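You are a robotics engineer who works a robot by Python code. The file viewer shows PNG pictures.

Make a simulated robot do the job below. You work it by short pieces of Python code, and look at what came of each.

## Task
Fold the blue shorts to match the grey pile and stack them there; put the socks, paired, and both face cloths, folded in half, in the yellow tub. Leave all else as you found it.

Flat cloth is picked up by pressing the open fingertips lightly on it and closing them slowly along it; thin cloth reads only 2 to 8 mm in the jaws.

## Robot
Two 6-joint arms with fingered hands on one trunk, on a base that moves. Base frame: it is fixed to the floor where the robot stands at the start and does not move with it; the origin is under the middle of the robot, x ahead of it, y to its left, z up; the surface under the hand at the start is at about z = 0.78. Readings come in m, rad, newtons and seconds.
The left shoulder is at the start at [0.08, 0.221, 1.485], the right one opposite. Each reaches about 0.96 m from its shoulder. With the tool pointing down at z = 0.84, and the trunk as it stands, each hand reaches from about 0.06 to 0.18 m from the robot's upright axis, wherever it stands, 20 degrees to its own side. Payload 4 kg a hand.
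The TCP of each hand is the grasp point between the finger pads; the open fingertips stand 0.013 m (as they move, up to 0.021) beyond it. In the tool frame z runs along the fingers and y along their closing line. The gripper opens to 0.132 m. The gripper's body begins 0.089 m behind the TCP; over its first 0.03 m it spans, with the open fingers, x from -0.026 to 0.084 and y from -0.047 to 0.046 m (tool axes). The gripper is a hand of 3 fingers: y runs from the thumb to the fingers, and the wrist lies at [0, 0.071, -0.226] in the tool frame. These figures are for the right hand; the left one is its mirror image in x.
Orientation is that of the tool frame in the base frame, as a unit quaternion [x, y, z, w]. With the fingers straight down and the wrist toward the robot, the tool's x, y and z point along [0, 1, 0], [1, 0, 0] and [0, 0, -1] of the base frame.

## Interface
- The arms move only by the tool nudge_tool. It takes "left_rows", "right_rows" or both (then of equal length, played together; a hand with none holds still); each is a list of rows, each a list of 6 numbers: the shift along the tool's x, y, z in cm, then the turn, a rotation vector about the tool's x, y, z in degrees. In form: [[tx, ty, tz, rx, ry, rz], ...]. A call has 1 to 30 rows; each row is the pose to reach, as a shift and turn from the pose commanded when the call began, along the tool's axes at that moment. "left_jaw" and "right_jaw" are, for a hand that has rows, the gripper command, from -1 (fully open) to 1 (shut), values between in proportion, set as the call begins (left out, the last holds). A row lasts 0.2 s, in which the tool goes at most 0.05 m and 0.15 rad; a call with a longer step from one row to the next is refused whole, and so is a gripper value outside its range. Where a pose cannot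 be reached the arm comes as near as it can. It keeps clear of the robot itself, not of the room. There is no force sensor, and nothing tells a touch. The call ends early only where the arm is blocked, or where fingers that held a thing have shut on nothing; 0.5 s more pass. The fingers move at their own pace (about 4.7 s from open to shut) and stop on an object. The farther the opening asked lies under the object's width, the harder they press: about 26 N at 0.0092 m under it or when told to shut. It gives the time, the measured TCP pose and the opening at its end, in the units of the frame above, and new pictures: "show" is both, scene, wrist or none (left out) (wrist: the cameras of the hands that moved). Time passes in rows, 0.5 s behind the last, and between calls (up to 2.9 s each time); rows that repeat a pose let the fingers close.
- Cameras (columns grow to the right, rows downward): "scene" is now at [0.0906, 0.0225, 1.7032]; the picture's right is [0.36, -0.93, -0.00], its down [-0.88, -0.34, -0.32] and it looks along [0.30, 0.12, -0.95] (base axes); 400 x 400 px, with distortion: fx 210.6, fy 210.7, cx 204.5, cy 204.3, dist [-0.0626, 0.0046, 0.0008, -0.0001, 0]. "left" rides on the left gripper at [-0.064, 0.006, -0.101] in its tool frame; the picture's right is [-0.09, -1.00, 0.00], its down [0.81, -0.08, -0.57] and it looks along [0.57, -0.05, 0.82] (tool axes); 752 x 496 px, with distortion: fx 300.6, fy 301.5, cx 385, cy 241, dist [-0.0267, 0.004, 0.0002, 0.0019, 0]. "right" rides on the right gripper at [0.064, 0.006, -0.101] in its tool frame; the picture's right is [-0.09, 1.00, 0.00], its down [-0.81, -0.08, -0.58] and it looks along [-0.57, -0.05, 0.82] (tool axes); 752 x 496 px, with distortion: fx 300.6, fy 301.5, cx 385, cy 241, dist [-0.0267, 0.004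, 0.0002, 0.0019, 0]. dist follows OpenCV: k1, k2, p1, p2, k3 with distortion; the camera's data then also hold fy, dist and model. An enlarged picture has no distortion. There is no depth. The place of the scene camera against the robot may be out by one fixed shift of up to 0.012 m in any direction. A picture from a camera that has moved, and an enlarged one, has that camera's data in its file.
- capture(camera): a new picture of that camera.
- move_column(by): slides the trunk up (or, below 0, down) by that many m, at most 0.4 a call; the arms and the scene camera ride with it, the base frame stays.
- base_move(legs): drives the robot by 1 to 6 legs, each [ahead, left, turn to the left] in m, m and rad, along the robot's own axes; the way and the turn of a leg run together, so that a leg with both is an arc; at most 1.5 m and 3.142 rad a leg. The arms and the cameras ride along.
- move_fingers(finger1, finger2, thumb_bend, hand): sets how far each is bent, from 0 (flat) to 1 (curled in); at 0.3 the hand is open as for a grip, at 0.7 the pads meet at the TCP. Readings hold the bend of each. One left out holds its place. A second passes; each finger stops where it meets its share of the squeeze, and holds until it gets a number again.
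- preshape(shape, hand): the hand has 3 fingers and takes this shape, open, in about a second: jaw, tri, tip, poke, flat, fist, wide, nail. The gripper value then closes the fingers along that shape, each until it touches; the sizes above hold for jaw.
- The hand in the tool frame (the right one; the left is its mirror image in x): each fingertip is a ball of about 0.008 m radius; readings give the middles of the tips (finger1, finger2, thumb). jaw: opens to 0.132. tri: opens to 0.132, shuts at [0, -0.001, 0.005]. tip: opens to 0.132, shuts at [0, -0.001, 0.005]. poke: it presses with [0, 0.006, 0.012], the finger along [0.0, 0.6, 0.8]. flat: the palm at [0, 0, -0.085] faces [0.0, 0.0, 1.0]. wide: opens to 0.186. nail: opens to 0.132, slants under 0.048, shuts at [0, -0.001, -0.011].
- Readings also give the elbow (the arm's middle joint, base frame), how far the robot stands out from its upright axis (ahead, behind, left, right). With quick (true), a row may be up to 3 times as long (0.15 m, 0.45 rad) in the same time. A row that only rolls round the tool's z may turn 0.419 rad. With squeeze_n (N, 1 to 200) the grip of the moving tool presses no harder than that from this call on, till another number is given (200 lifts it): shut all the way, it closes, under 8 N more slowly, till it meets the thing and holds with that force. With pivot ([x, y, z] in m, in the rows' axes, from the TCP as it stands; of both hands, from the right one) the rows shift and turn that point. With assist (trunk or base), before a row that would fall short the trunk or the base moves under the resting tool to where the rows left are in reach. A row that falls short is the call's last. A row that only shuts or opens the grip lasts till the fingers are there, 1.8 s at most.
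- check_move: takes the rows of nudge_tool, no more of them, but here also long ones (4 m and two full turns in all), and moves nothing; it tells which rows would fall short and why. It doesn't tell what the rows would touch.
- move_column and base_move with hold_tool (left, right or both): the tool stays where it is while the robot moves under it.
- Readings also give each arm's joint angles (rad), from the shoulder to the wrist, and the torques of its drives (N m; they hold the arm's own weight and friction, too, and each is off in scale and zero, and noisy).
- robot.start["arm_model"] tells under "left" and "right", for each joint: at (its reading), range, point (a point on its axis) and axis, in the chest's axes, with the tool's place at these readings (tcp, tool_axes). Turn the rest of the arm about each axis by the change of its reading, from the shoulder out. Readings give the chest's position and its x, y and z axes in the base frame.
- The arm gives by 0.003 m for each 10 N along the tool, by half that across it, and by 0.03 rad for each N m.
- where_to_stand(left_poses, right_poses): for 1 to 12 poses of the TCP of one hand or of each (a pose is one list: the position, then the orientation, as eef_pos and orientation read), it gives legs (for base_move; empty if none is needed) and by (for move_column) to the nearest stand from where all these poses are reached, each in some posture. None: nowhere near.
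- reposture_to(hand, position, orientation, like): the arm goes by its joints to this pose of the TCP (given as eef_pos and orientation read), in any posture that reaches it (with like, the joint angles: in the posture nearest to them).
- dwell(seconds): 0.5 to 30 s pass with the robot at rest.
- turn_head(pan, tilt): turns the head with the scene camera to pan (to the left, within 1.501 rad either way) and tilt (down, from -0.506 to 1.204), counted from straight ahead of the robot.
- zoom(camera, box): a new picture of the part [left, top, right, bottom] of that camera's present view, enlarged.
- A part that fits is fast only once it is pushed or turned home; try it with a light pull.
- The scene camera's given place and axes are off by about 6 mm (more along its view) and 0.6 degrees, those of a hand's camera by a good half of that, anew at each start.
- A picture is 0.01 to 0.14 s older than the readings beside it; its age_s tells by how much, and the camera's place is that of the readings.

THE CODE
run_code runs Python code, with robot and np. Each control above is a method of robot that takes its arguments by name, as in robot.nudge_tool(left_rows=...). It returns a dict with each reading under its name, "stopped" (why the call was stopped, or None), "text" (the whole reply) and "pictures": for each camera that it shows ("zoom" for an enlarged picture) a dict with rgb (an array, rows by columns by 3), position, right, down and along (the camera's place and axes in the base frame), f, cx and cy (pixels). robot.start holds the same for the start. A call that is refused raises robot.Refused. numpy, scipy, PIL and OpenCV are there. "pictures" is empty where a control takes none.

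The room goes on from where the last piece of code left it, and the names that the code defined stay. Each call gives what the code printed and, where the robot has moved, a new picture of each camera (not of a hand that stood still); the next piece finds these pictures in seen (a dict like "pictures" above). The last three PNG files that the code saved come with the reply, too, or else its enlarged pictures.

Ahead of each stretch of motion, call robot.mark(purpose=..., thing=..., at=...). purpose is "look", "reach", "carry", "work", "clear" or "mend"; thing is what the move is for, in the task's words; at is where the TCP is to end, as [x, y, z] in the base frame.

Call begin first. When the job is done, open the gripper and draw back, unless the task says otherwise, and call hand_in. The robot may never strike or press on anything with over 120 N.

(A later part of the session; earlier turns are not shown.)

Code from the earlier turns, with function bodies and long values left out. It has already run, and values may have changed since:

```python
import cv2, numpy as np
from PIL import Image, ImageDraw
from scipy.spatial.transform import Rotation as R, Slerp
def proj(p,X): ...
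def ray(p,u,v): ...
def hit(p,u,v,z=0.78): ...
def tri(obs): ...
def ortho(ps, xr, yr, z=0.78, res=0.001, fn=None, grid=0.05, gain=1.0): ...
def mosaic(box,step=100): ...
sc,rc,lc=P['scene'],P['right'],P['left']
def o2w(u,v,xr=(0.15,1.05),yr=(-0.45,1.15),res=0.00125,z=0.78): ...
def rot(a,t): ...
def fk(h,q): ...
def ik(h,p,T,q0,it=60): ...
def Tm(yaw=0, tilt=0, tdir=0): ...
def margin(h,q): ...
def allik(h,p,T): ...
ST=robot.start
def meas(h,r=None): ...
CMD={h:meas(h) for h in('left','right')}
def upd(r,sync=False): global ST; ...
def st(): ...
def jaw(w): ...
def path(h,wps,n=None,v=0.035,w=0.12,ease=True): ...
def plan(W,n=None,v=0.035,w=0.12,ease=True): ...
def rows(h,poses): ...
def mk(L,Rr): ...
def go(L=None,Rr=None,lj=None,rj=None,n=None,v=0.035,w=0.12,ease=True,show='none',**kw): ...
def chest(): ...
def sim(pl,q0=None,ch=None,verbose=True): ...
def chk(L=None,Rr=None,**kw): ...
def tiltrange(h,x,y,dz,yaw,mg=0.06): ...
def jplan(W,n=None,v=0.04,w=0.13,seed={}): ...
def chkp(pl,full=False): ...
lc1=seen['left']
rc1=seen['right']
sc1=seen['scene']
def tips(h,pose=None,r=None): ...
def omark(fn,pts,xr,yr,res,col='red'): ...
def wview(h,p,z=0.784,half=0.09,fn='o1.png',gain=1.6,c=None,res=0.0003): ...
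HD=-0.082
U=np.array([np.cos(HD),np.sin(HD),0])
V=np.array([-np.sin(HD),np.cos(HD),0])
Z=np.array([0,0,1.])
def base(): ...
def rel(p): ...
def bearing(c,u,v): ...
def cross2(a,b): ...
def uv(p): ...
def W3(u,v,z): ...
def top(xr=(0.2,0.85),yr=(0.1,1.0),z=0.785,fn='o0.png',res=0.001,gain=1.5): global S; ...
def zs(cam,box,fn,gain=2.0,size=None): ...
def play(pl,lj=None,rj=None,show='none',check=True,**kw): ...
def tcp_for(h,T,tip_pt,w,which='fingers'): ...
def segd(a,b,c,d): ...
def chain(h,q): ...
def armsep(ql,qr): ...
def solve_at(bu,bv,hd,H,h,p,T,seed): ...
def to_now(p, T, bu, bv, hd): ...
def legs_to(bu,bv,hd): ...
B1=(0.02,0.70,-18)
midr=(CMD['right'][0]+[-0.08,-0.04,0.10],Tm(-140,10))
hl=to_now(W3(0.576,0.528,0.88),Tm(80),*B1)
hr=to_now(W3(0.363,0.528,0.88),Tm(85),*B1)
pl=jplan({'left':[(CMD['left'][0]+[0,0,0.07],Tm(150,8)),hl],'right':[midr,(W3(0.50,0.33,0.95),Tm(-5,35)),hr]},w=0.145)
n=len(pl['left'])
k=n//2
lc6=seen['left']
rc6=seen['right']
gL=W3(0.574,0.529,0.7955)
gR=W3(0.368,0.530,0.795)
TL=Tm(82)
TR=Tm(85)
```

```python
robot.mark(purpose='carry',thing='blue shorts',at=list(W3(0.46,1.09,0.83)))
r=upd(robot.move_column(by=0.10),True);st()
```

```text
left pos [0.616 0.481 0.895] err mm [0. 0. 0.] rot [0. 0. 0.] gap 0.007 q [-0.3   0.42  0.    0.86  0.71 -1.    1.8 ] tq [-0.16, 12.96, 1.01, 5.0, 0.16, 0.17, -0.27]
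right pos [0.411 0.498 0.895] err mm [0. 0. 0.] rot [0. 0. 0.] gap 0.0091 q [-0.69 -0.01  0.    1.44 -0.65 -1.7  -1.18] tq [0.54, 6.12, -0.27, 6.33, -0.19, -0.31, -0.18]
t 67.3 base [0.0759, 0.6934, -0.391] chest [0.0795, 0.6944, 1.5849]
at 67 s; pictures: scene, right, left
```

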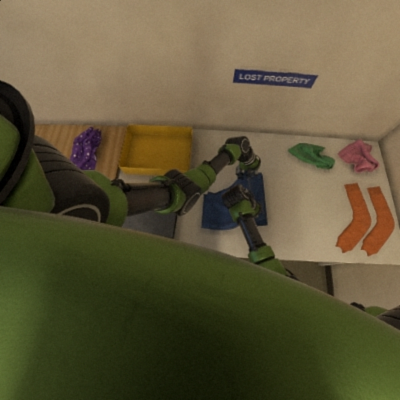

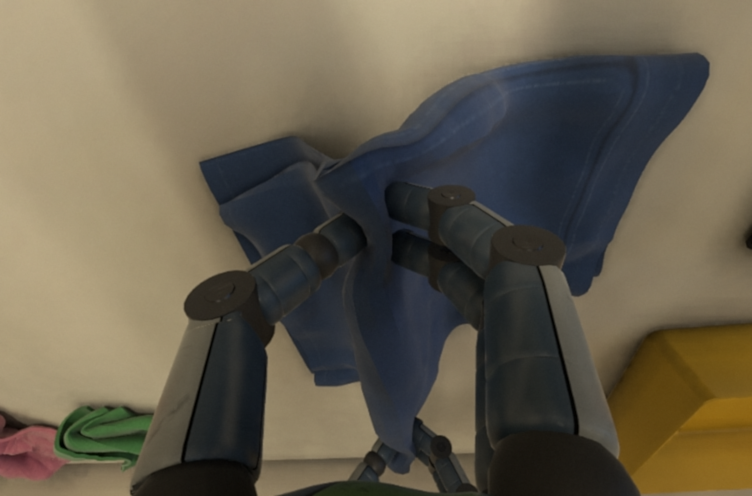

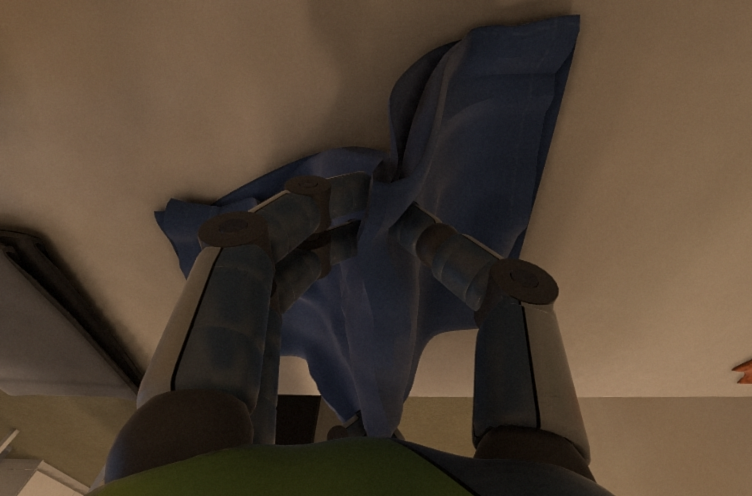

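```python
sl=[0,0,0,1.5,0.2,-1.,2.8];sr=[0,0,0,1.5,-0.2,-1.,-2.8]
for B in[(-0.05,0.89,3),(-0.03,0.90,5),(-0.03,0.93,5),(-0.06,0.93,8)]:
    print(B)
    for u,z,tl in((0.19,1.075,0),(0.28,0.975,-10),(0.46,0.832,-25),(0.46,0.832,-35)):
        ql,el=solve_at(*B,1.585,'left',W3(u,1.088,z),Tm(170,tl,-5),sl);qr,er=solve_at(*B,1.585,'right',W3(u,0.882,z),Tm(173,tl,-5),sr)
        print('  ',u,z,tl,'e %.3f %.3f m %.2f %.2f sep %.3f'%(el,er,margin('left',ql),margin('right',qr),armsep(ql,qr)),ql.round(2),qr.round(2))
```

```text
(-0.05, 0.89, 3)
   0.19 1.075 0 e 0.075 0.000 m 0.00 0.27 sep 0.207 [-0.23 -0.77  0.    2.49 -0.06 -1.02  3.  ] [-1.15 -0.39  0.    2.3  -0.65 -1.63 -2.03]
   0.28 0.975 -10 e 0.041 0.000 m 0.00 0.67 sep 0.207 [-0.14 -0.39  0.    2.03  0.02 -1.12  3.  ] [-0.73 -0.22  0.    1.89 -0.39 -1.33 -2.29]
   0.46 0.832 -25 e 0.020 0.001 m 0.00 0.18 sep 0.208 [-0.09  0.45  0.    0.61  0.07 -0.81  3.  ] [-0.38  0.66  0.    0.21 -0.21 -0.66 -2.52]
   0.46 0.832 -35 e 0.031 0.036 m 0.00 0.00 sep 0.218 [-0.09  0.76  0.    0.03  0.08 -0.7   3.  ] [-0.35  0.77  0.    0.03 -0.07 -0.74 -2.65]
(-0.03, 0.9, 5)
   0.19 1.075 0 e 0.127 0.000 m 0.00 0.23 sep 0.205 [-0.41 -0.79  0.    2.5  -0.17 -1.04  3.  ] [-1.22 -0.46  0.    2.34 -0.68 -1.67 -1.94]
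   0.28 0.975 -10 e 0.061 0.000 m 0.00 0.61 sep 0.207 [-0.23 -0.42  0.    2.05 -0.01 -1.11  3.  ] [-0.74 -0.3   0.    1.96 -0.4  -1.33 -2.25]
   0.46 0.832 -25 e 0.031 0.000 m 0.00 0.43 sep 0.207 [-0.16  0.39  0.    0.71  0.05 -0.84  3.  ] [-0.35  0.41  0.    0.68 -0.17 -0.87 -2.58]
   0.46 0.832 -35 e 0.029 0.018 m 0.00 0.12 sep 0.210 [-0.15  0.78  0.    0.03  0.08 -0.65  3.  ] [-0.31  0.69  0.    0.16 -0.08 -0.78 -2.66]
(-0.03, 0.93, 5)
   0.19 1.075 0 e 0.208 0.000 m 0.00 0.18 sep 0.199 [-0.67 -0.71  0.    2.49 -0.33 -1.17  3.  ] [-1.17 -0.55  0.    2.39 -0.67 -1.61 -1.95]
   0.28 0.975 -10 e 0.106 0.000 m 0.00 0.57 sep 0.206 [-0.36 -0.39  0.    2.03 -0.08 -1.13  3.  ] [-0.65 -0.35  0.    2.   -0.38 -1.29 -2.32]
   0.46 0.832 -25 e 0.055 0.000 m 0.00 0.35 sep 0.207 [-0.22  0.41  0.    0.68  0.03 -0.83  3.  ] [-0.29  0.35  0.    0.77 -0.15 -0.9  -2.65]
   0.46 0.832 -35 e 0.052 0.004 m 0.00 0.26 sep 0.210 [-0.21  0.75  0.    0.03  0.07 -0.69  3.  ] [-0.26  0.61  0.    0.29 -0.07 -0.83 -2.72]
(-0.06, 0.93, 8)
   0.19 1.075 0 e 0.159 0.000 m 0.00 0.18 sep 0.203 [-0.58 -0.6   0.    2.44 -0.24 -1.18  3.  ] [-1.01 -0.54  0.    2.38 -0.64 -1.55 -2.04]
   0.28 0.975 -10 e 0.095 0.000 m 0.00 0.59 sep 0.206 [-0.38 -0.28  0.    1.95 -0.06 -1.15  3.  ] [-0.54 -0.32  0.    1.98 -0.35 -1.27 -2.39]
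   0.46 0.832 -25 e 0.054 0.000 m 0.00 0.33 sep 0.207 [-0.27  0.78  0.    0.03  0.05 -0.51  3.  ] [-0.21  0.43  0.    0.65 -0.15 -0.85 -2.67]
   0.46 0.832 -35 e 0.067 0.019 m 0.00 0.00 sep 0.216 [-0.26  0.79  0.    0.03  0.06 -0.72  3.  ] [-0.18  0.75  0.    0.03 -0.07 -0.71 -2.73]
at 67 s; pictures: none, as the robot has not moved
```

```python
B2=(-0.02,0.85,8)
for u,z,tl in((0.20,1.075,0),(0.28,0.975,-10),(0.46,0.832,-25),(0.46,0.832,-30)):
    ql,el=solve_at(*B2,1.585,'left',W3(u,1.088,z),Tm(166,tl,-5),sl);qr,er=solve_at(*B2,1.585,'right',W3(u,0.882,z),Tm(173,tl,-5),sr)
    print('  ',u,z,tl,'e %.3f %.3f m %.2f %.2f sep %.3f'%(el,er,margin('left',ql),margin('right',qr),armsep(ql,qr)),ql.round(2),qr.round(2))
eL=to_now(W3(0.24,1.088,1.085),Tm(164),*B2);eR=to_now(W3(0.24,0.882,1.085),Tm(173),*B2)
print(uv(eL[0]),uv(eR[0]))
def turnpath(c0,c1,a0,a1,half,yl,yr,zs,fr,tls):
    wl=[];wr=[]
    for z,f,tl in zip(zs,fr,tls):
        a=np.radians(a0+(a1-a0)*f);d=np.array([np.cos(a),np.sin(a),0]);c=c0+(c1-c0)*f;c=np.array([c[0],c[1],z])
        wl.append((c+half*d,Tm(yl[0]+(yl[1]-yl[0])*f,tl,-20)));wr.append((c-half*d,Tm(yr[0]+(yr[1]-yr[0])*f,tl,-20)))
    return wl,wr
def yawof(T): return np.degrees(np.arctan2(T[1,1],T[0,1]))
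c0=(CMD['left'][0]+CMD['right'][0])/2;c1=(eL[0]+eR[0])/2
d0=CMD['left'][0]-CMD['right'][0];d1=eL[0]-eR[0]
a0=np.degrees(np.arctan2(d0[1],d0[0]));a1=np.degrees(np.arctan2(d1[1],d1[0]));print(a0,a1,yawof(eL[1]),yawof(eR[1]))
wl,wr=turnpath(c0,c1,a0,a1,0.103,(82,yawof(eL[1])),(85,yawof(eR[1])),[0.96,1.02,1.06,1.08,1.085,1.085],[0,0.08,0.25,0.5,0.75,1],[0,6,8,6,3,0])
pl=plan(mk(wl,wr),v=0.03,w=0.1);chkp(pl)
```

```text
0.2 1.075 0 e 0.000 0.000 m 0.08 0.25 sep 0.206 [ 0.06 -0.78  0.    2.48  0.26 -1.06  2.73] [-1.25 -0.33  0.    2.25 -0.7  -1.75 -1.9 ]
   0.28 0.975 -10 e 0.000 0.000 m 0.14 0.60 sep 0.206 [-0.05 -0.42  0.    2.04  0.16 -1.13  2.87] [-0.84 -0.24  0.    1.91 -0.45 -1.4  -2.11]
   0.46 0.832 -25 e 0.000 0.000 m 0.13 0.55 sep 0.206 [-0.1   0.4   0.    0.7   0.15 -0.85  2.87] [-0.4   0.42  0.    0.66 -0.2  -0.88 -2.46]
   0.46 0.832 -30 e 0.000 0.000 m 0.13 0.38 sep 0.206 [-0.1   0.54  0.    0.44  0.15 -0.82  2.87] [-0.38  0.55  0.    0.42 -0.14 -0.84 -2.5 ]
[0.356 0.799] [0.267 0.613]
-4.779872132467251 59.597350210384825 138.29560413045758 147.29560413045758
left n 18 min margin 0.10 max err 0.0002 elbow z 1.21 max dq 0.17 q end [ 0.   -0.64  0.    2.46  0.24 -1.16  2.78]
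right n 18 min margin 0.10 max err 0.0002 elbow z 1.21 max dq 0.12 q end [-1.1  -0.3   0.    2.26 -0.67 -1.69 -2.03]
left zmin 0.906 zmax 1.085
right zmin 0.906 zmax 1.085
at 68 s; pictures: scene
```

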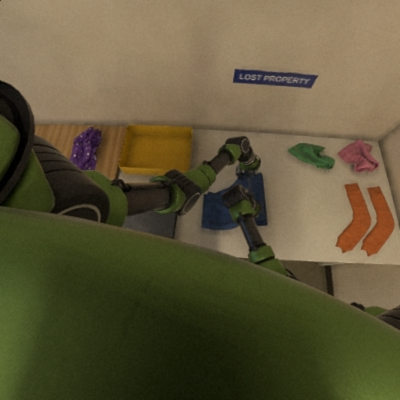

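```python
play(pl);st()
r=upd(robot.base_move(legs=legs_to(*B2)),True);st();print(uv(base()[0]),np.degrees(ST['robot x, y, heading'][2]-HD),uv(CMD['left'][0]),uv(CMD['right'][0]))
_=top(xr=(0.15,0.8),yr=(0.55,1.3),z=0.803)
```

```text
left pos [0.418 0.766 1.085] err mm [-2.6 -0.8 -0.1] rot [-0.4 -0.3  0. ] gap 0.0067 q [-0.01 -0.66  0.    2.47  0.23 -1.14  2.79] tq [-0.53, -2.24, 0.97, 5.61, -0.29, 0.59, -0.31]
right pos [0.314 0.59  1.085] err mm [-1.9  0.5  0.1] rot [-0.1 -0.2 -0.1] gap 0.0091 q [-1.12 -0.31  0.    2.27 -0.68 -1.7  -2.02] tq [0.13, 1.14, -0.71, 7.31, -0.37, 0.2, -0.28]
t 71.6 base [0.0759, 0.6934, -0.391] chest [0.0761, 0.6961, 1.5848]
left pos [0.327 1.064 1.085] err mm [0. 0. 0.] rot [0. 0. 0.] gap 0.0065 q [-0.01 -0.66  0.    2.47  0.23 -1.14  2.79] tq [0.17, -2.21, 0.67, 5.33, -0.14, 0.6, -0.34]
right pos [0.311 0.861 1.085] err mm [0. 0. 0.] rot [0. 0. 0.] gap 0.0091 q [-1.12 -0.31  0.    2.27 -0.68 -1.7  -2.02] tq [0.3, 1.5, -1.04, 6.98, -0.53, 0.12, -0.22]
t 74.0 base [0.0505, 0.8526, 0.062] chest [0.0498, 0.8534, 1.5848]
[-0.02   0.854] 8.250592249883855 [0.239 1.088] [0.239 0.884]
at 75 s; pictures: scene, right, left, o0.png
```

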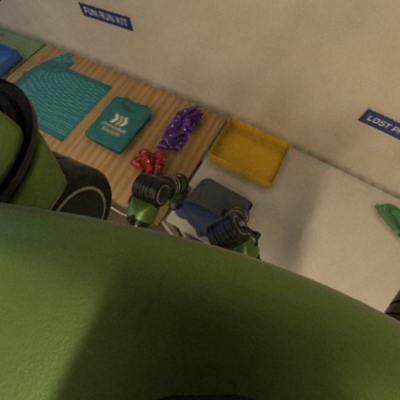

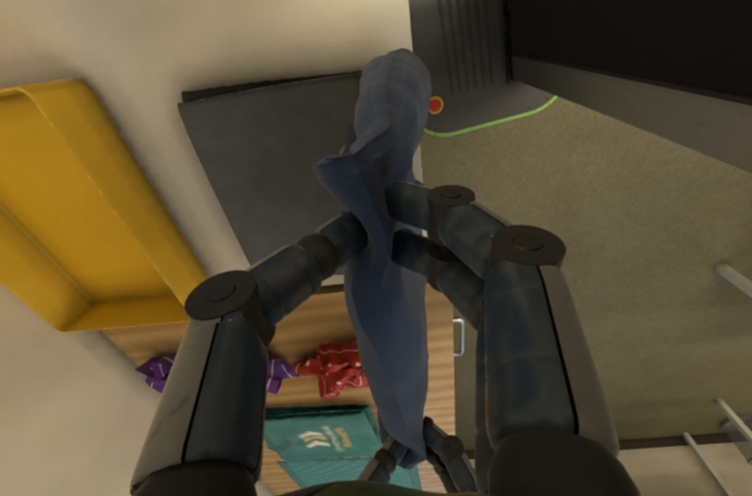

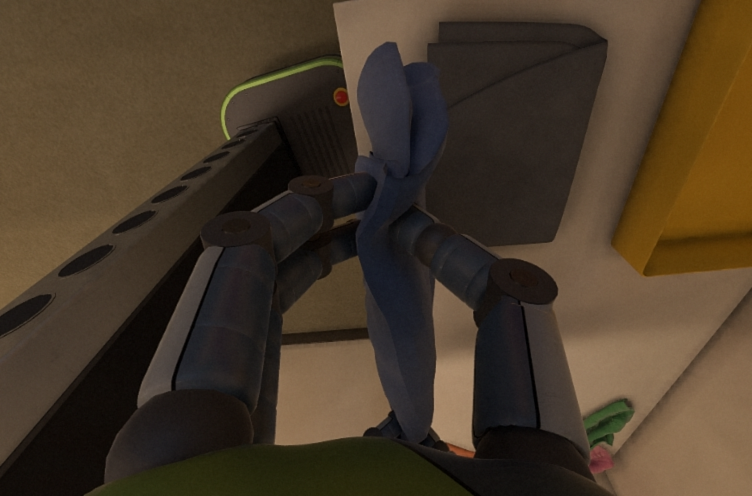

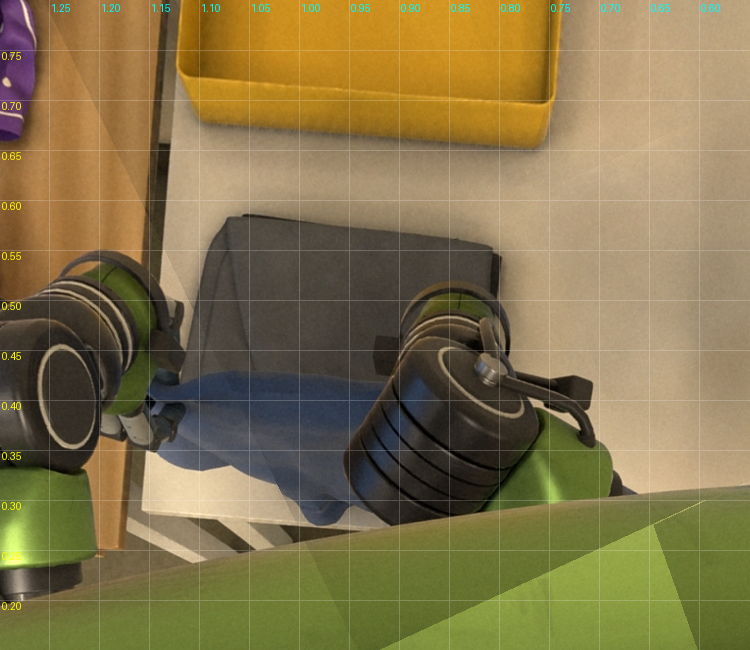

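```python
lc7=seen['left'];rc7=seen['right'];sc7=seen['scene']
X,e=tri([(rc7,177,104),(lc7,553,241)]);print(uv(X),X[2],e)
for z in(0.80,0.81,0.82): print(z,uv(hit(lc7,607,42,z)),uv(hit(rc7,177,104,z)),uv(hit(lc7,553,241,z)),uv(hit(lc7,428,44,z)))
print(uv(np.array([0.583,1.072])),uv(np.array([0.553,0.808])))
zs('left',[290,20,530,200],'z1.png',3.0,900);zs('right',[280,30,500,200],'z2.png',2.2,900)
```

```text
[0.485 0.855] 0.8066891436701107 [np.float64(0.0029827155413200157), np.float64(0.0029827155413202503)]
0.8 [0.489 1.117] [0.493 0.855] [0.486 0.851] [0.294 1.134]
0.81 [0.482 1.118] [0.486 0.855] [0.48  0.859] [0.293 1.134]
0.82 [0.476 1.119] [0.48  0.854] [0.473 0.867] [0.291 1.135]
[0.493 1.116] [0.485 0.851]
at 77 s; pictures: z1.png, z2.png
```

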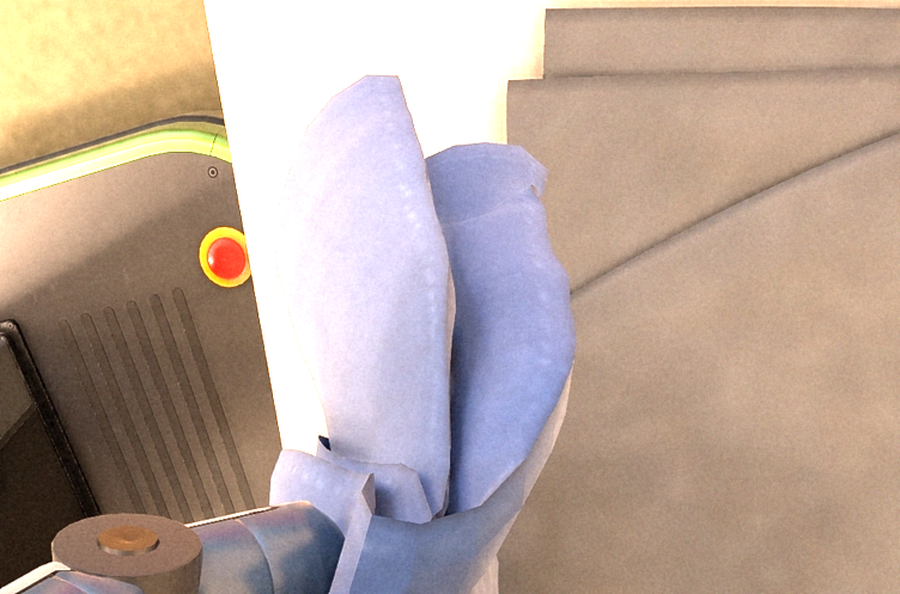

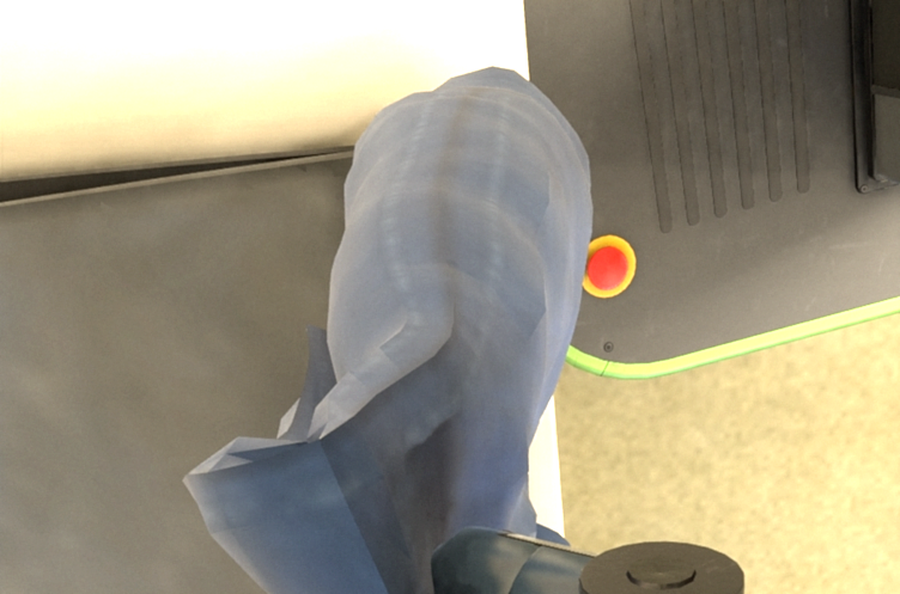

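```python
prof=[(0.20,1.06,0),(0.205,1.028,0),(0.25,0.985,-5),(0.315,0.94,-12),(0.39,0.885,-20),(0.455,0.837,-27)]
wl=[(W3(u,1.090,z),Tm(165,t,-5)) for u,z,t in prof];wr=[(W3(u,0.884,z),Tm(173,t,-5)) for u,z,t in prof]
pl=plan(mk(wl,wr),v=0.02);chkp(pl)
play(pl);st()
_=top(xr=(0.15,0.8),yr=(0.55,1.3),z=0.815)
```

```text
left n 22 min margin 0.09 max err 0.0002 elbow z 1.21 max dq 0.17 q end [-0.1   0.41  0.    0.7   0.16 -0.9   2.86]
right n 22 min margin 0.28 max err 0.0002 elbow z 1.21 max dq 0.16 q end [-0.39  0.41  0.    0.69 -0.17 -0.93 -2.48]
left zmin 0.837 zmax 1.082
right zmin 0.837 zmax 1.083

left pos [0.543 1.048 0.837] err mm [ 0.6 -1.6  0.2] rot [ 0.   0.2 -0.1] gap 0.0065 q [-0.1   0.38  0.    0.76  0.15 -0.93  2.87] tq [0.16, 12.73, 0.78, 3.98, -0.28, 0.31, -0.42]
right pos [0.526 0.843 0.837] err mm [ 0.6 -1.  -0.1] rot [ 0.   0.1 -0. ] gap 0.0093 q [-0.39  0.38  0.    0.74 -0.17 -0.95 -2.48] tq [1.64, 14.15, -0.86, 4.74, -0.48, 0.4, -0.24]
t 81.9 base [0.0505, 0.8524, 0.062] chest [0.0534, 0.8517, 1.5848]
at 82 s; pictures: scene, right, left, o0.png
```

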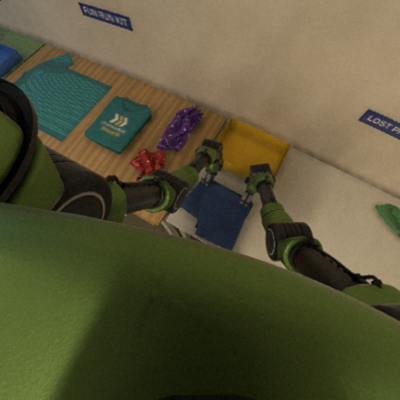

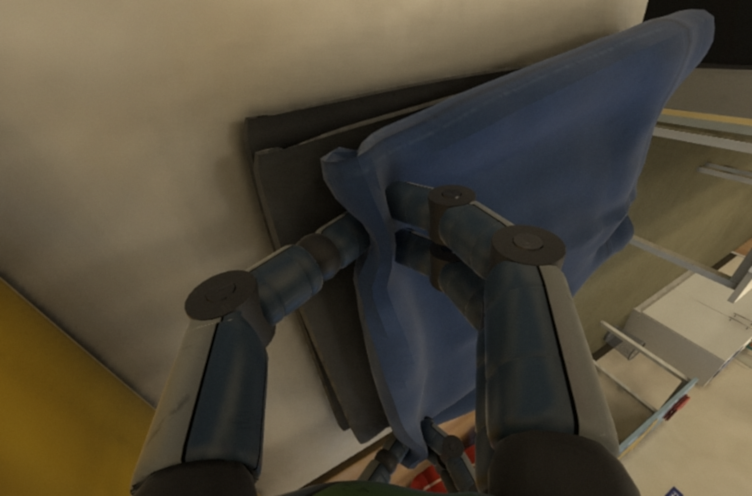

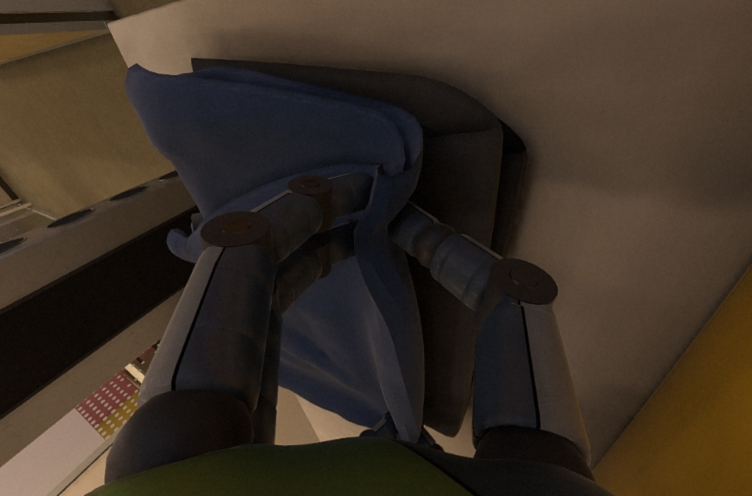

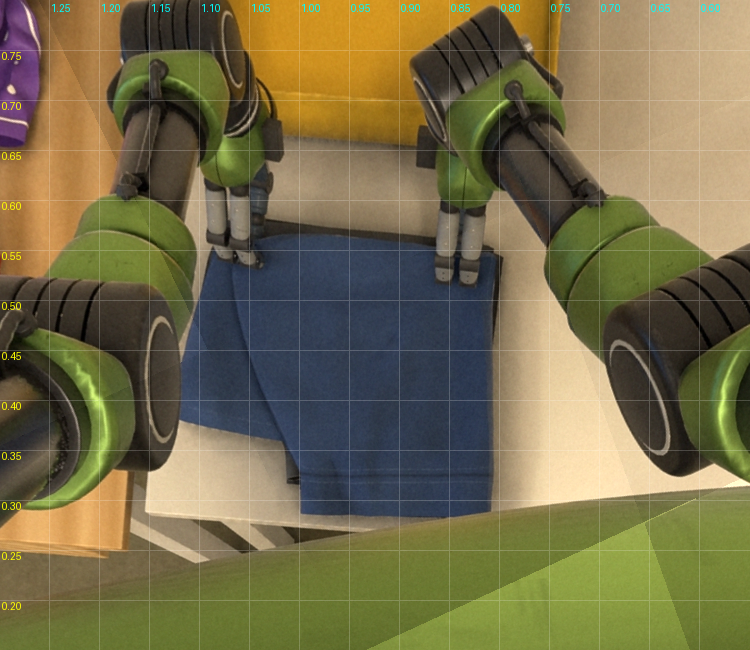

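```python
go([(W3(0.471,1.092,0.836),Tm(165,-27,-5))],[(W3(0.470,0.886,0.836),Tm(173,-27,-5))],n=4)
robot.mark(purpose='clear',thing='blue shorts',at=list(W3(0.47,1.09,0.93)))
pl=plan(mk([(W3(0.474,1.092,0.842),None)],[(W3(0.473,0.886,0.842),None)]),n=5)
p2={}
for h,v_,yw in(('left',1.092,163),('right',0.886,171)):
    a=pl[h][-1];tt=np.array([0.08,0.25,0.45,0.65,0.85,1]);sl_=Slerp([0,1],R.from_matrix([a[1],Tm(yw,-12,-5)]))
    pl[h]+=[(a[0]+(W3(0.485,v_,0.93)-a[0])*t,sl_(t).as_matrix()) for t in tt]
play(pl,lj=jaw(0.04),rj=jaw(0.04));st()
_=top(xr=(0.15,0.8),yr=(0.55,1.3),z=0.815)
```

```text
left pos [0.574 1.048 0.93 ] err mm [ 1.2 -1.1 -0.2] rot [0.3 0.2 0. ] gap 0.0397 q [-0.09  0.16  0.    1.37  0.18 -1.06  2.84] tq [-0.25, 8.6, 0.89, 5.07, -0.04, 0.21, -0.07]
right pos [0.557 0.842 0.929] err mm [ 1.2 -1.  -0.8] rot [0.1 0.3 0. ] gap 0.0416 q [-0.44  0.18  0.    1.33 -0.33 -1.14 -2.41] tq [0.43, 11.2, -0.26, 6.52, 0.09, 0.21, -0.08]
t 86.7 base [0.0505, 0.8524, 0.062] chest [0.0537, 0.8516, 1.5848]
at 87 s; pictures: scene, right, left, o0.png
```

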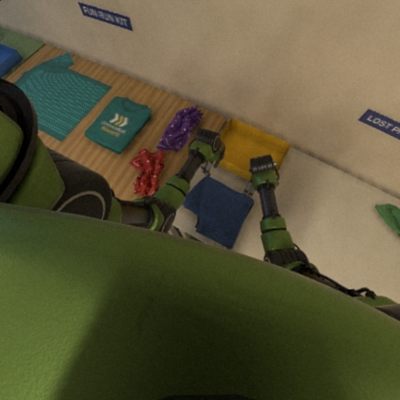

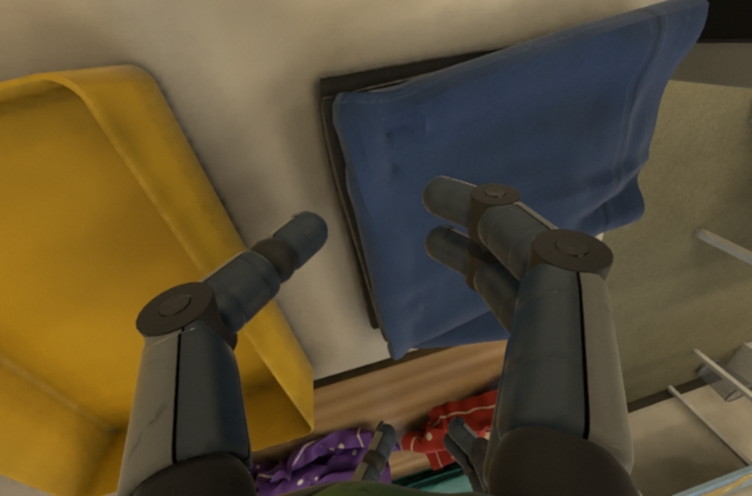

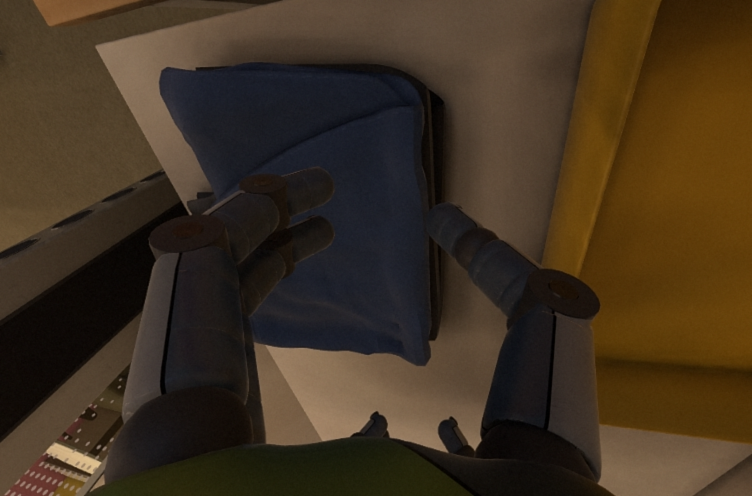

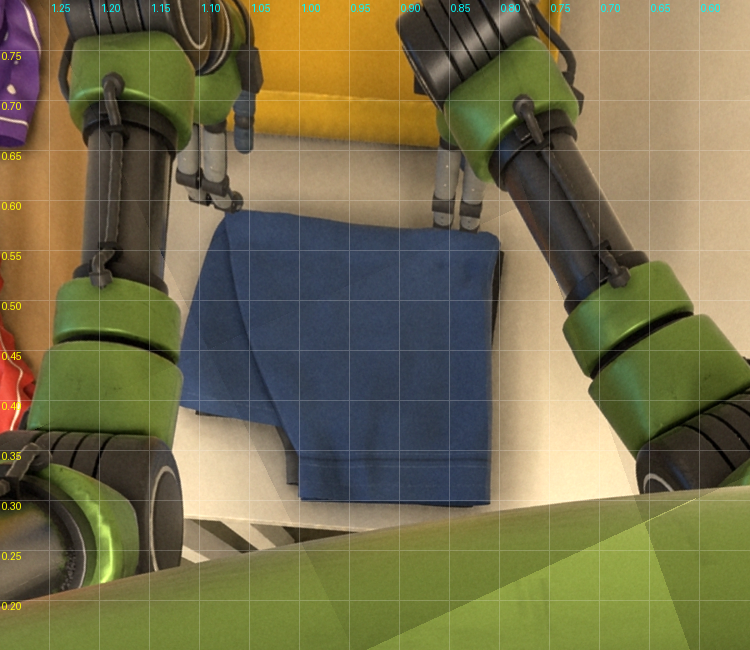

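```python
lc8=seen['left'];rc8=seen['right'];sc8=seen['scene']
print('wall floor line',uv(hit(rc1,612,215,0)),uv(hit(lc1,668,335,0)),uv(hit(lc1,643,435,0)),uv(hit(lc7,282,335,0)),uv(hit(lc7,368,330,0)))
print('wall corner',[uv(hit(sc,335,150,z)) for z in(0.78,)],bearing(sc,335,150),bearing(sc,398,88))
a=bearing(sc,398,88);print('corner at u=0.935',uv(np.r_[a[0]+a[1]*(0.935-uv(a[0])[0])/(a[1]@U[:2])]))
print('tub near-right rim',tri([(rc8,58,72),(lc8,0,0)])[0]*0)
for z in(0.84,0.85,0.86,0.87):
    print(z,'NR',uv(hit(rc8,55,75,z)).round(3),uv(hit(rc7,18,88,z)).round(3),uv(hit(lc7,644,275,z)).round(3),'NL',uv(hit(rc8,313,430,z)).round(3),'FL',uv(hit(rc7,62,331,z)).round(3))
z=zs('scene',[200,100,310,210],'z1.png',1.6,800)
ortho([z],(0.6,1.05),(0.65,1.2),z=0.85,res=0.0007,fn='o1.png',gain=1.4)
Image.fromarray(np.clip(sc1['rgb']*1.8,0,255).astype(np.uint8)).resize((1000,1000),Image.LANCZOS).save('z2.png')
```

```text
wall floor line [-0.088 -0.328] [-0.442 -0.319] [-1.026 -0.346] [-0.542 -0.322] [-0.004 -0.331]
wall corner [array([ 0.937, -0.315])] (array([0.091, 0.022]), array([ 0.892, -0.451])) (array([0.091, 0.022]), array([ 0.891, -0.453]))
corner at u=0.935 [ 0.935 -0.317]
tub near-right rim [0. 0. 0.]
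0.84 NR [0.62 0.81] [0.632 0.811] [0.62  0.799] NL [0.612 1.197] FL [0.895 1.188]
0.85 NR [0.614 0.811] [0.621 0.811] [0.609 0.81 ] NL [0.606 1.177] FL [0.876 1.178]
0.86 NR [0.608 0.812] [0.609 0.811] [0.598 0.82 ] NL [0.6   1.157] FL [0.857 1.167]
0.87 NR [0.601 0.812] [0.598 0.812] [0.587 0.83 ] NL [0.594 1.138] FL [0.838 1.156]
at 87 s; pictures: z1.png, o1.png, z2.png
```

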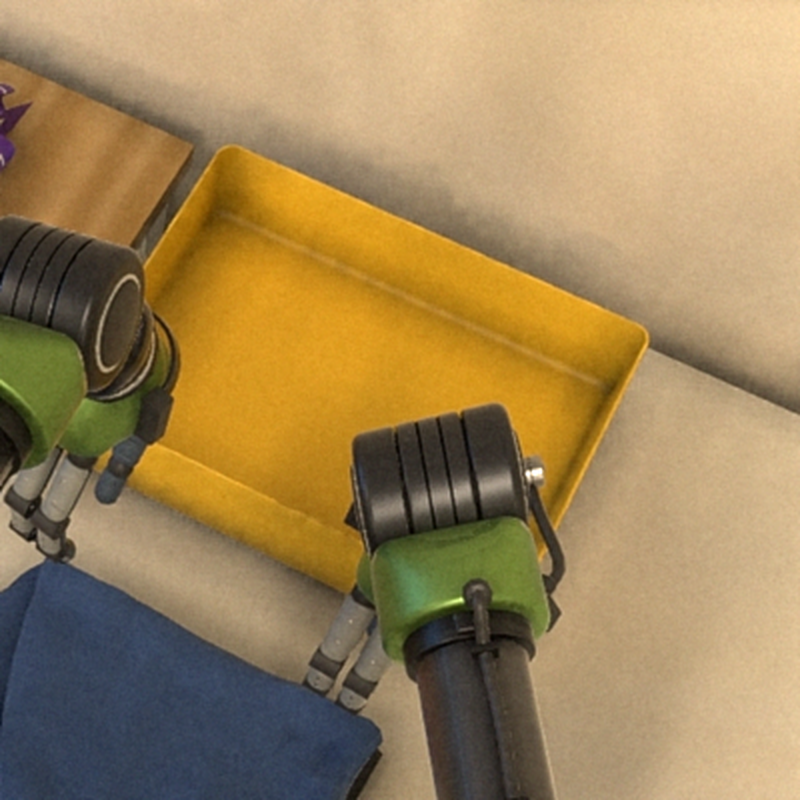

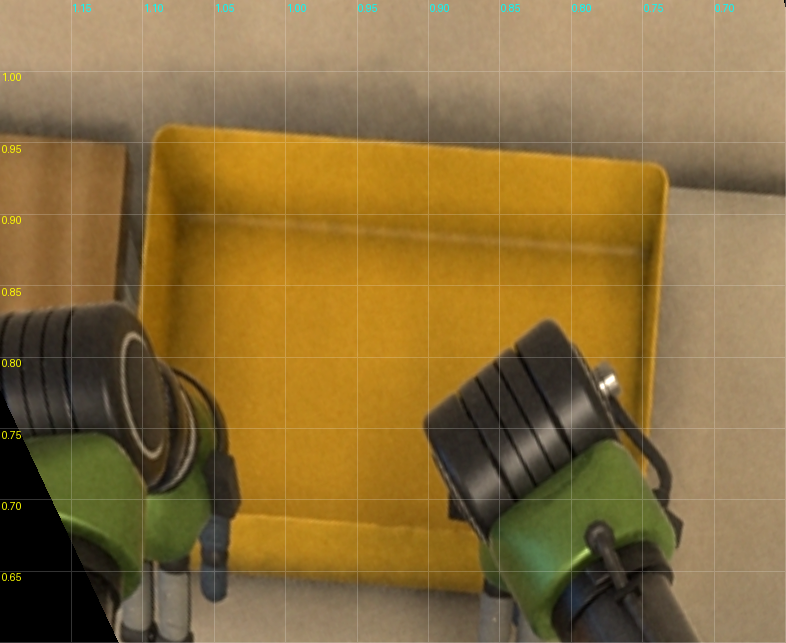

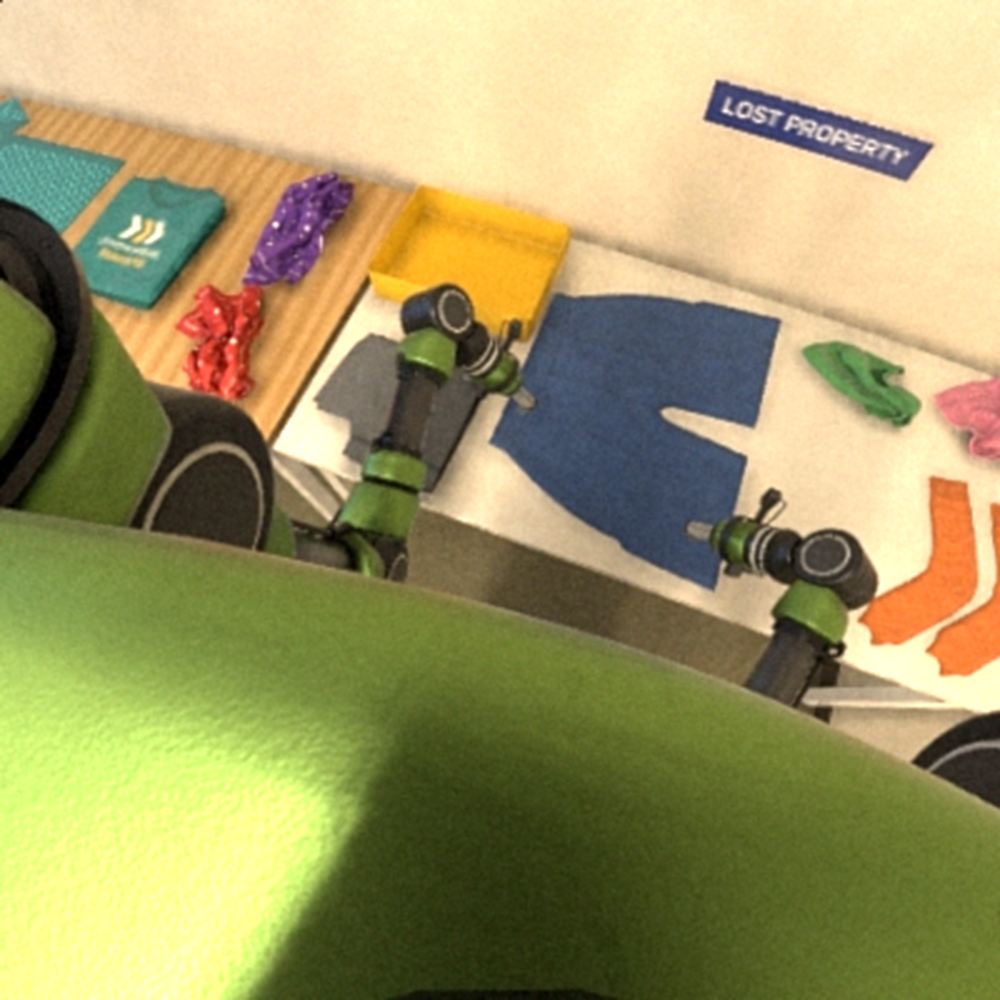

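```python
sl=[0,0,0,1.5,0.6,-1.3,1.5];sr=[0,0,0,1.5,-0.6,-1.3,-1.8]
def chainw(B,H,h,q):
    C=rot([0,0,1],HD+np.radians(B[2]));c=B[0]*U+B[1]*V+[0,0,H];return np.array([np.r_[uv(C@p+c),(C@p+c)[2]] for p in chain(h,q)])
for B in[(0.03,0.10,-35),(0.02,0.10,-30),(0.0,0.10,-40),(0.03,0.12,-42)]:
    print(B)
    for dv,z in((0,0.795),(0.07,0.87),(0.13,0.80)):
        ql,el=solve_at(*B,1.485,'left',W3(0.595,-0.217+dv,z),Tm(88),sl);qr,er=solve_at(*B,1.485,'right',W3(0.285,-0.122+dv,z),Tm(125),sr)
        print('  ',dv,'e %.3f %.3f m %.2f %.2f sep %.3f'%(el,er,margin('left',ql),margin('right',qr),armsep(ql,qr)),ql.round(2),qr.round(2),'vmin %.2f'%chainw(B,1.485,'right',qr)[:,1].min())
```

```text
(0.03, 0.1, -35)
   0 e 0.000 0.000 m 0.53 0.87 sep 0.249 [-0.19  0.58  0.    0.57  0.7  -0.72  1.98] [-0.82 -0.24  0.    1.65 -0.67 -1.14 -1.85] vmin -0.14
   0.07 e 0.000 0.000 m 0.82 0.55 sep 0.170 [-0.09  0.3   0.    1.26  0.56 -1.11  2.18] [-1.05 -0.21  0.    1.85 -0.67 -1.46 -1.81] vmin -0.14
   0.13 e 0.000 0.000 m 0.99 0.60 sep 0.167 [ 0.01  0.23  0.    1.14  0.65 -1.01  1.96] [-1.21 -0.1   0.    1.54 -0.7  -1.41 -1.56] vmin -0.13
(0.02, 0.1, -30)
   0 e 0.014 0.000 m 0.10 0.85 sep 0.280 [-0.27  0.81  0.    0.13  0.87 -0.57  1.76] [-0.76 -0.26  0.    1.67 -0.68 -1.15 -1.83] vmin -0.14
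   0.07 e 0.000 0.000 m 0.85 0.53 sep 0.173 [-0.17  0.38  0.    1.13  0.57 -1.08  2.15] [-0.99 -0.23  0.    1.86 -0.68 -1.47 -1.79] vmin -0.15
   0.13 e 0.000 0.000 m 0.97 0.58 sep 0.175 [-0.07  0.32  0.    1.01  0.67 -0.98  1.94] [-1.15 -0.12  0.    1.55 -0.7  -1.43 -1.53] vmin -0.13
(0.0, 0.1, -40)
   0 e 0.000 0.000 m 0.52 0.89 sep 0.242 [-0.05  0.59  0.    0.55  0.72 -0.74  1.93] [-0.85 -0.11  0.    1.53 -0.66 -1.12 -1.9 ] vmin -0.12
   0.07 e 0.000 0.000 m 0.88 0.59 sep 0.155 [ 0.05  0.31  0.    1.24  0.58 -1.13  2.13] [-1.06 -0.1   0.    1.74 -0.66 -1.42 -1.88] vmin -0.12
   0.13 e 0.000 0.000 m 0.97 0.66 sep 0.156 [ 0.16  0.25  0.    1.11  0.67 -1.04  1.91] [-1.21 -0.    0.    1.43 -0.7  -1.35 -1.62] vmin -0.12
(0.03, 0.12, -42)
   0 e 0.000 0.000 m 0.67 0.93 sep 0.243 [-0.08  0.51  0.    0.7   0.66 -0.76  2.05] [-0.83 -0.18  0.    1.6  -0.64 -1.08 -1.96] vmin -0.12
   0.07 e 0.000 0.000 m 0.80 0.62 sep 0.174 [ 0.02  0.25  0.    1.32  0.55 -1.11  2.2 ] [-1.05 -0.17  0.    1.81 -0.65 -1.39 -1.91] vmin -0.10
   0.13 e 0.000 0.000 m 0.99 0.65 sep 0.167 [ 0.12  0.19  0.    1.2   0.64 -1.02  1.99] [-1.22 -0.08  0.    1.52 -0.7  -1.33 -1.65] vmin -0.09
at 87 s; pictures: none, as the robot has not moved
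```

```python
def legs_via(*Bs):
    x,y,a=ST['robot x, y, heading'];b=np.array([x,y,0]);out=[]
    for bu,bv,hd in Bs:
        b1=bu*U+bv*V;d=(rot([0,0,1],a).T@(b1-b))[:2];da=HD+np.radians(hd)-a
        if abs(da)>1e-4:
            A=np.array([[np.sin(da),-(1-np.cos(da))],[1-np.cos(da),np.sin(da)]])/da;d=np.linalg.solve(A,d)
        out.append([float(d[0]),float(d[1]),float(da)]);b=b1;a+=da
    return out
def where(): print('base',uv(base()[0]).round(3),round(np.degrees(ST['robot x, y, heading'][2]-HD),1),'H',ST['chest position'][2],'L',uv(CMD['left'][0]).round(3),CMD['left'][0][2].round(3),'R',uv(CMD['right'][0]).round(3),CMD['right'][0][2].round(3))
B3=(0.03,0.12,-42)
hl=to_now(W3(0.595,-0.205,0.985),Tm(88),*B3);hr=to_now(W3(0.285,-0.122,0.985),Tm(125),*B3)
print(uv(hl[0]),uv(hr[0]))
pl=plan(mk([hl],[hr]),v=0.04,w=0.13);chkp(pl)
robot.mark(purpose='reach',thing='socks',at=list(W3(0.595,-0.205,0.885)))
play(pl,lj=jaw(0.045),rj=jaw(0.045))
r=upd(robot.base_move(legs=legs_via((-0.035,0.62,3),B3)),True);where()
r=upd(robot.move_column(by=-0.10),True);where();st()
_=top(xr=(0.15,0.98),yr=(-0.42,0.35),z=0.783)
```

```text
[0.592 1.08 ] [0.33  0.895]
left n 6 min margin 0.22 max err 0.0000 elbow z 1.22 max dq 0.12 q end [-0.06  0.36  0.    1.21  0.51 -1.07  2.28]
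right n 6 min margin 0.61 max err 0.0000 elbow z 1.21 max dq 0.14 q end [-0.83 -0.21  0.    1.89 -0.59 -1.29 -2.11]
left zmin 0.935 zmax 0.985
right zmin 0.935 zmax 0.985

base [0.025 0.122] -42.3 H 1.5848 L [ 0.591 -0.208] 0.985 R [ 0.281 -0.122] 0.985
base [0.025 0.122] -42.3 H 1.4846 L [ 0.591 -0.208] 0.885 R [ 0.282 -0.123] 0.886
left pos [ 0.572 -0.256  0.885] err mm [0. 0. 0.] rot [0. 0. 0.] gap 0.0445 q [-0.06  0.35  0.    1.23  0.5  -1.08  2.29] tq [-0.32, 12.14, -0.09, 4.93, 0.15, 0.3, -0.11]
right pos [ 0.271 -0.145  0.886] err mm [0. 0. 0.] rot [0. 0. 0.] gap 0.0456 q [-0.84 -0.22  0.    1.91 -0.59 -1.3  -2.11] tq [0.78, 3.17, -0.19, 8.08, -0.15, 0.35, -0.11]
t 95.6 base [0.0349, 0.1192, -0.821] chest [0.039, 0.1169, 1.4846]
at 96 s; pictures: scene, right, left, o0.png
```

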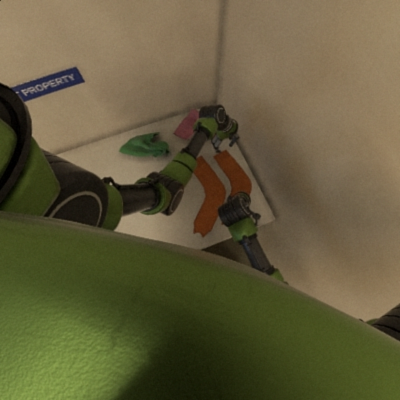

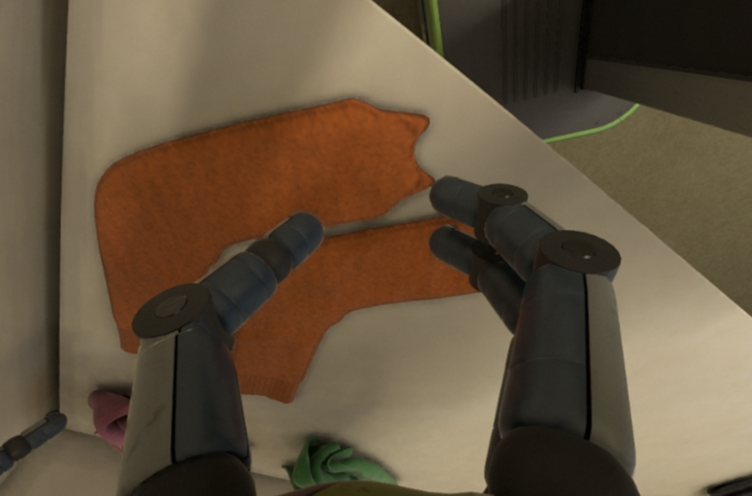

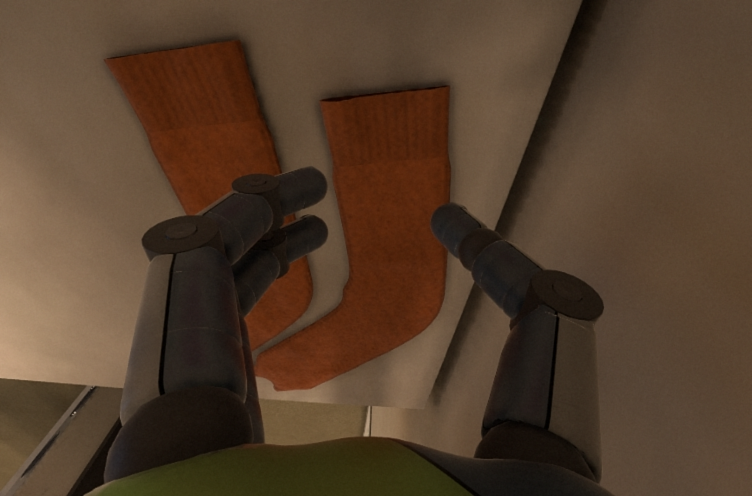

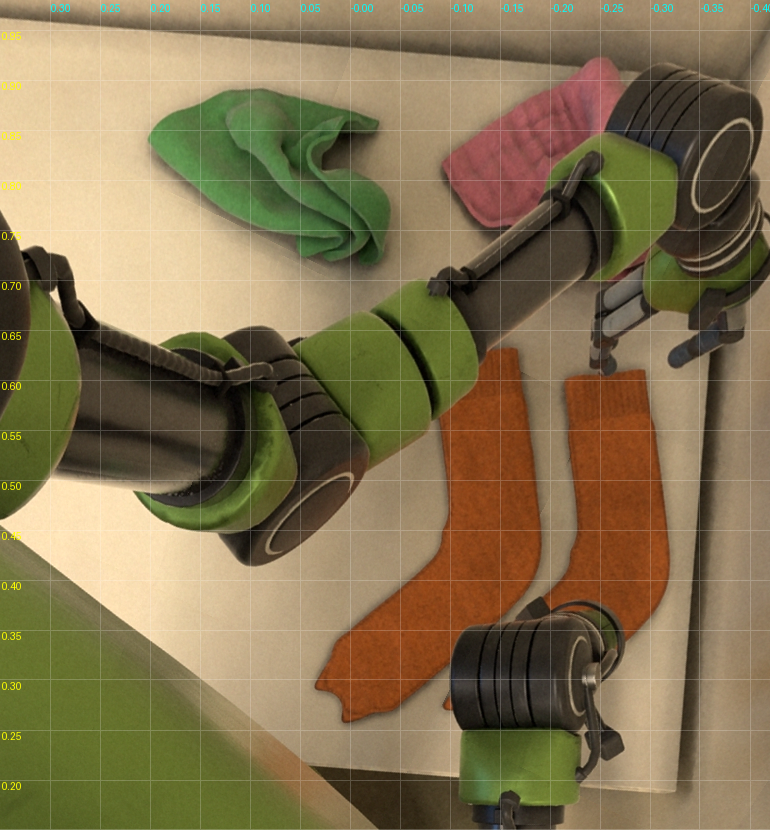

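```python
lc9=seen['left'];rc9=seen['right']
wview('left',lc9,z=0.785,half=0.12,gain=2.4,res=0.0004,c=np.array([0.56,-0.2,0]));wview('right',rc9,z=0.785,half=0.15,fn='o2.png',res=0.0005,gain=1.6,c=np.array([0.33,-0.15,0]))
for n,c,p in(('A cuff L',lc9,(105,60)),('A cuff R',lc9,(238,40)),('B cuff L',lc9,(320,99)),('B cuff R',lc9,(449,86)),('B toe R',rc9,(429,120)),('B toe L',rc9,(433,181))):
    print(n,hit(c,*p,0.785)[:2],uv(hit(c,*p,0.785)))
```

```text
A cuff L [ 0.618 -0.089] [ 0.623 -0.038]
A cuff R [ 0.63 -0.17] [ 0.642 -0.118]
B cuff L [ 0.601 -0.214] [ 0.617 -0.164]
B cuff R [ 0.612 -0.292] [ 0.634 -0.241]
B toe R [ 0.242 -0.128] [ 0.252 -0.108]
B toe L [ 0.276 -0.102] [ 0.283 -0.079]
at 96 s; pictures: o1.png, o2.png
```

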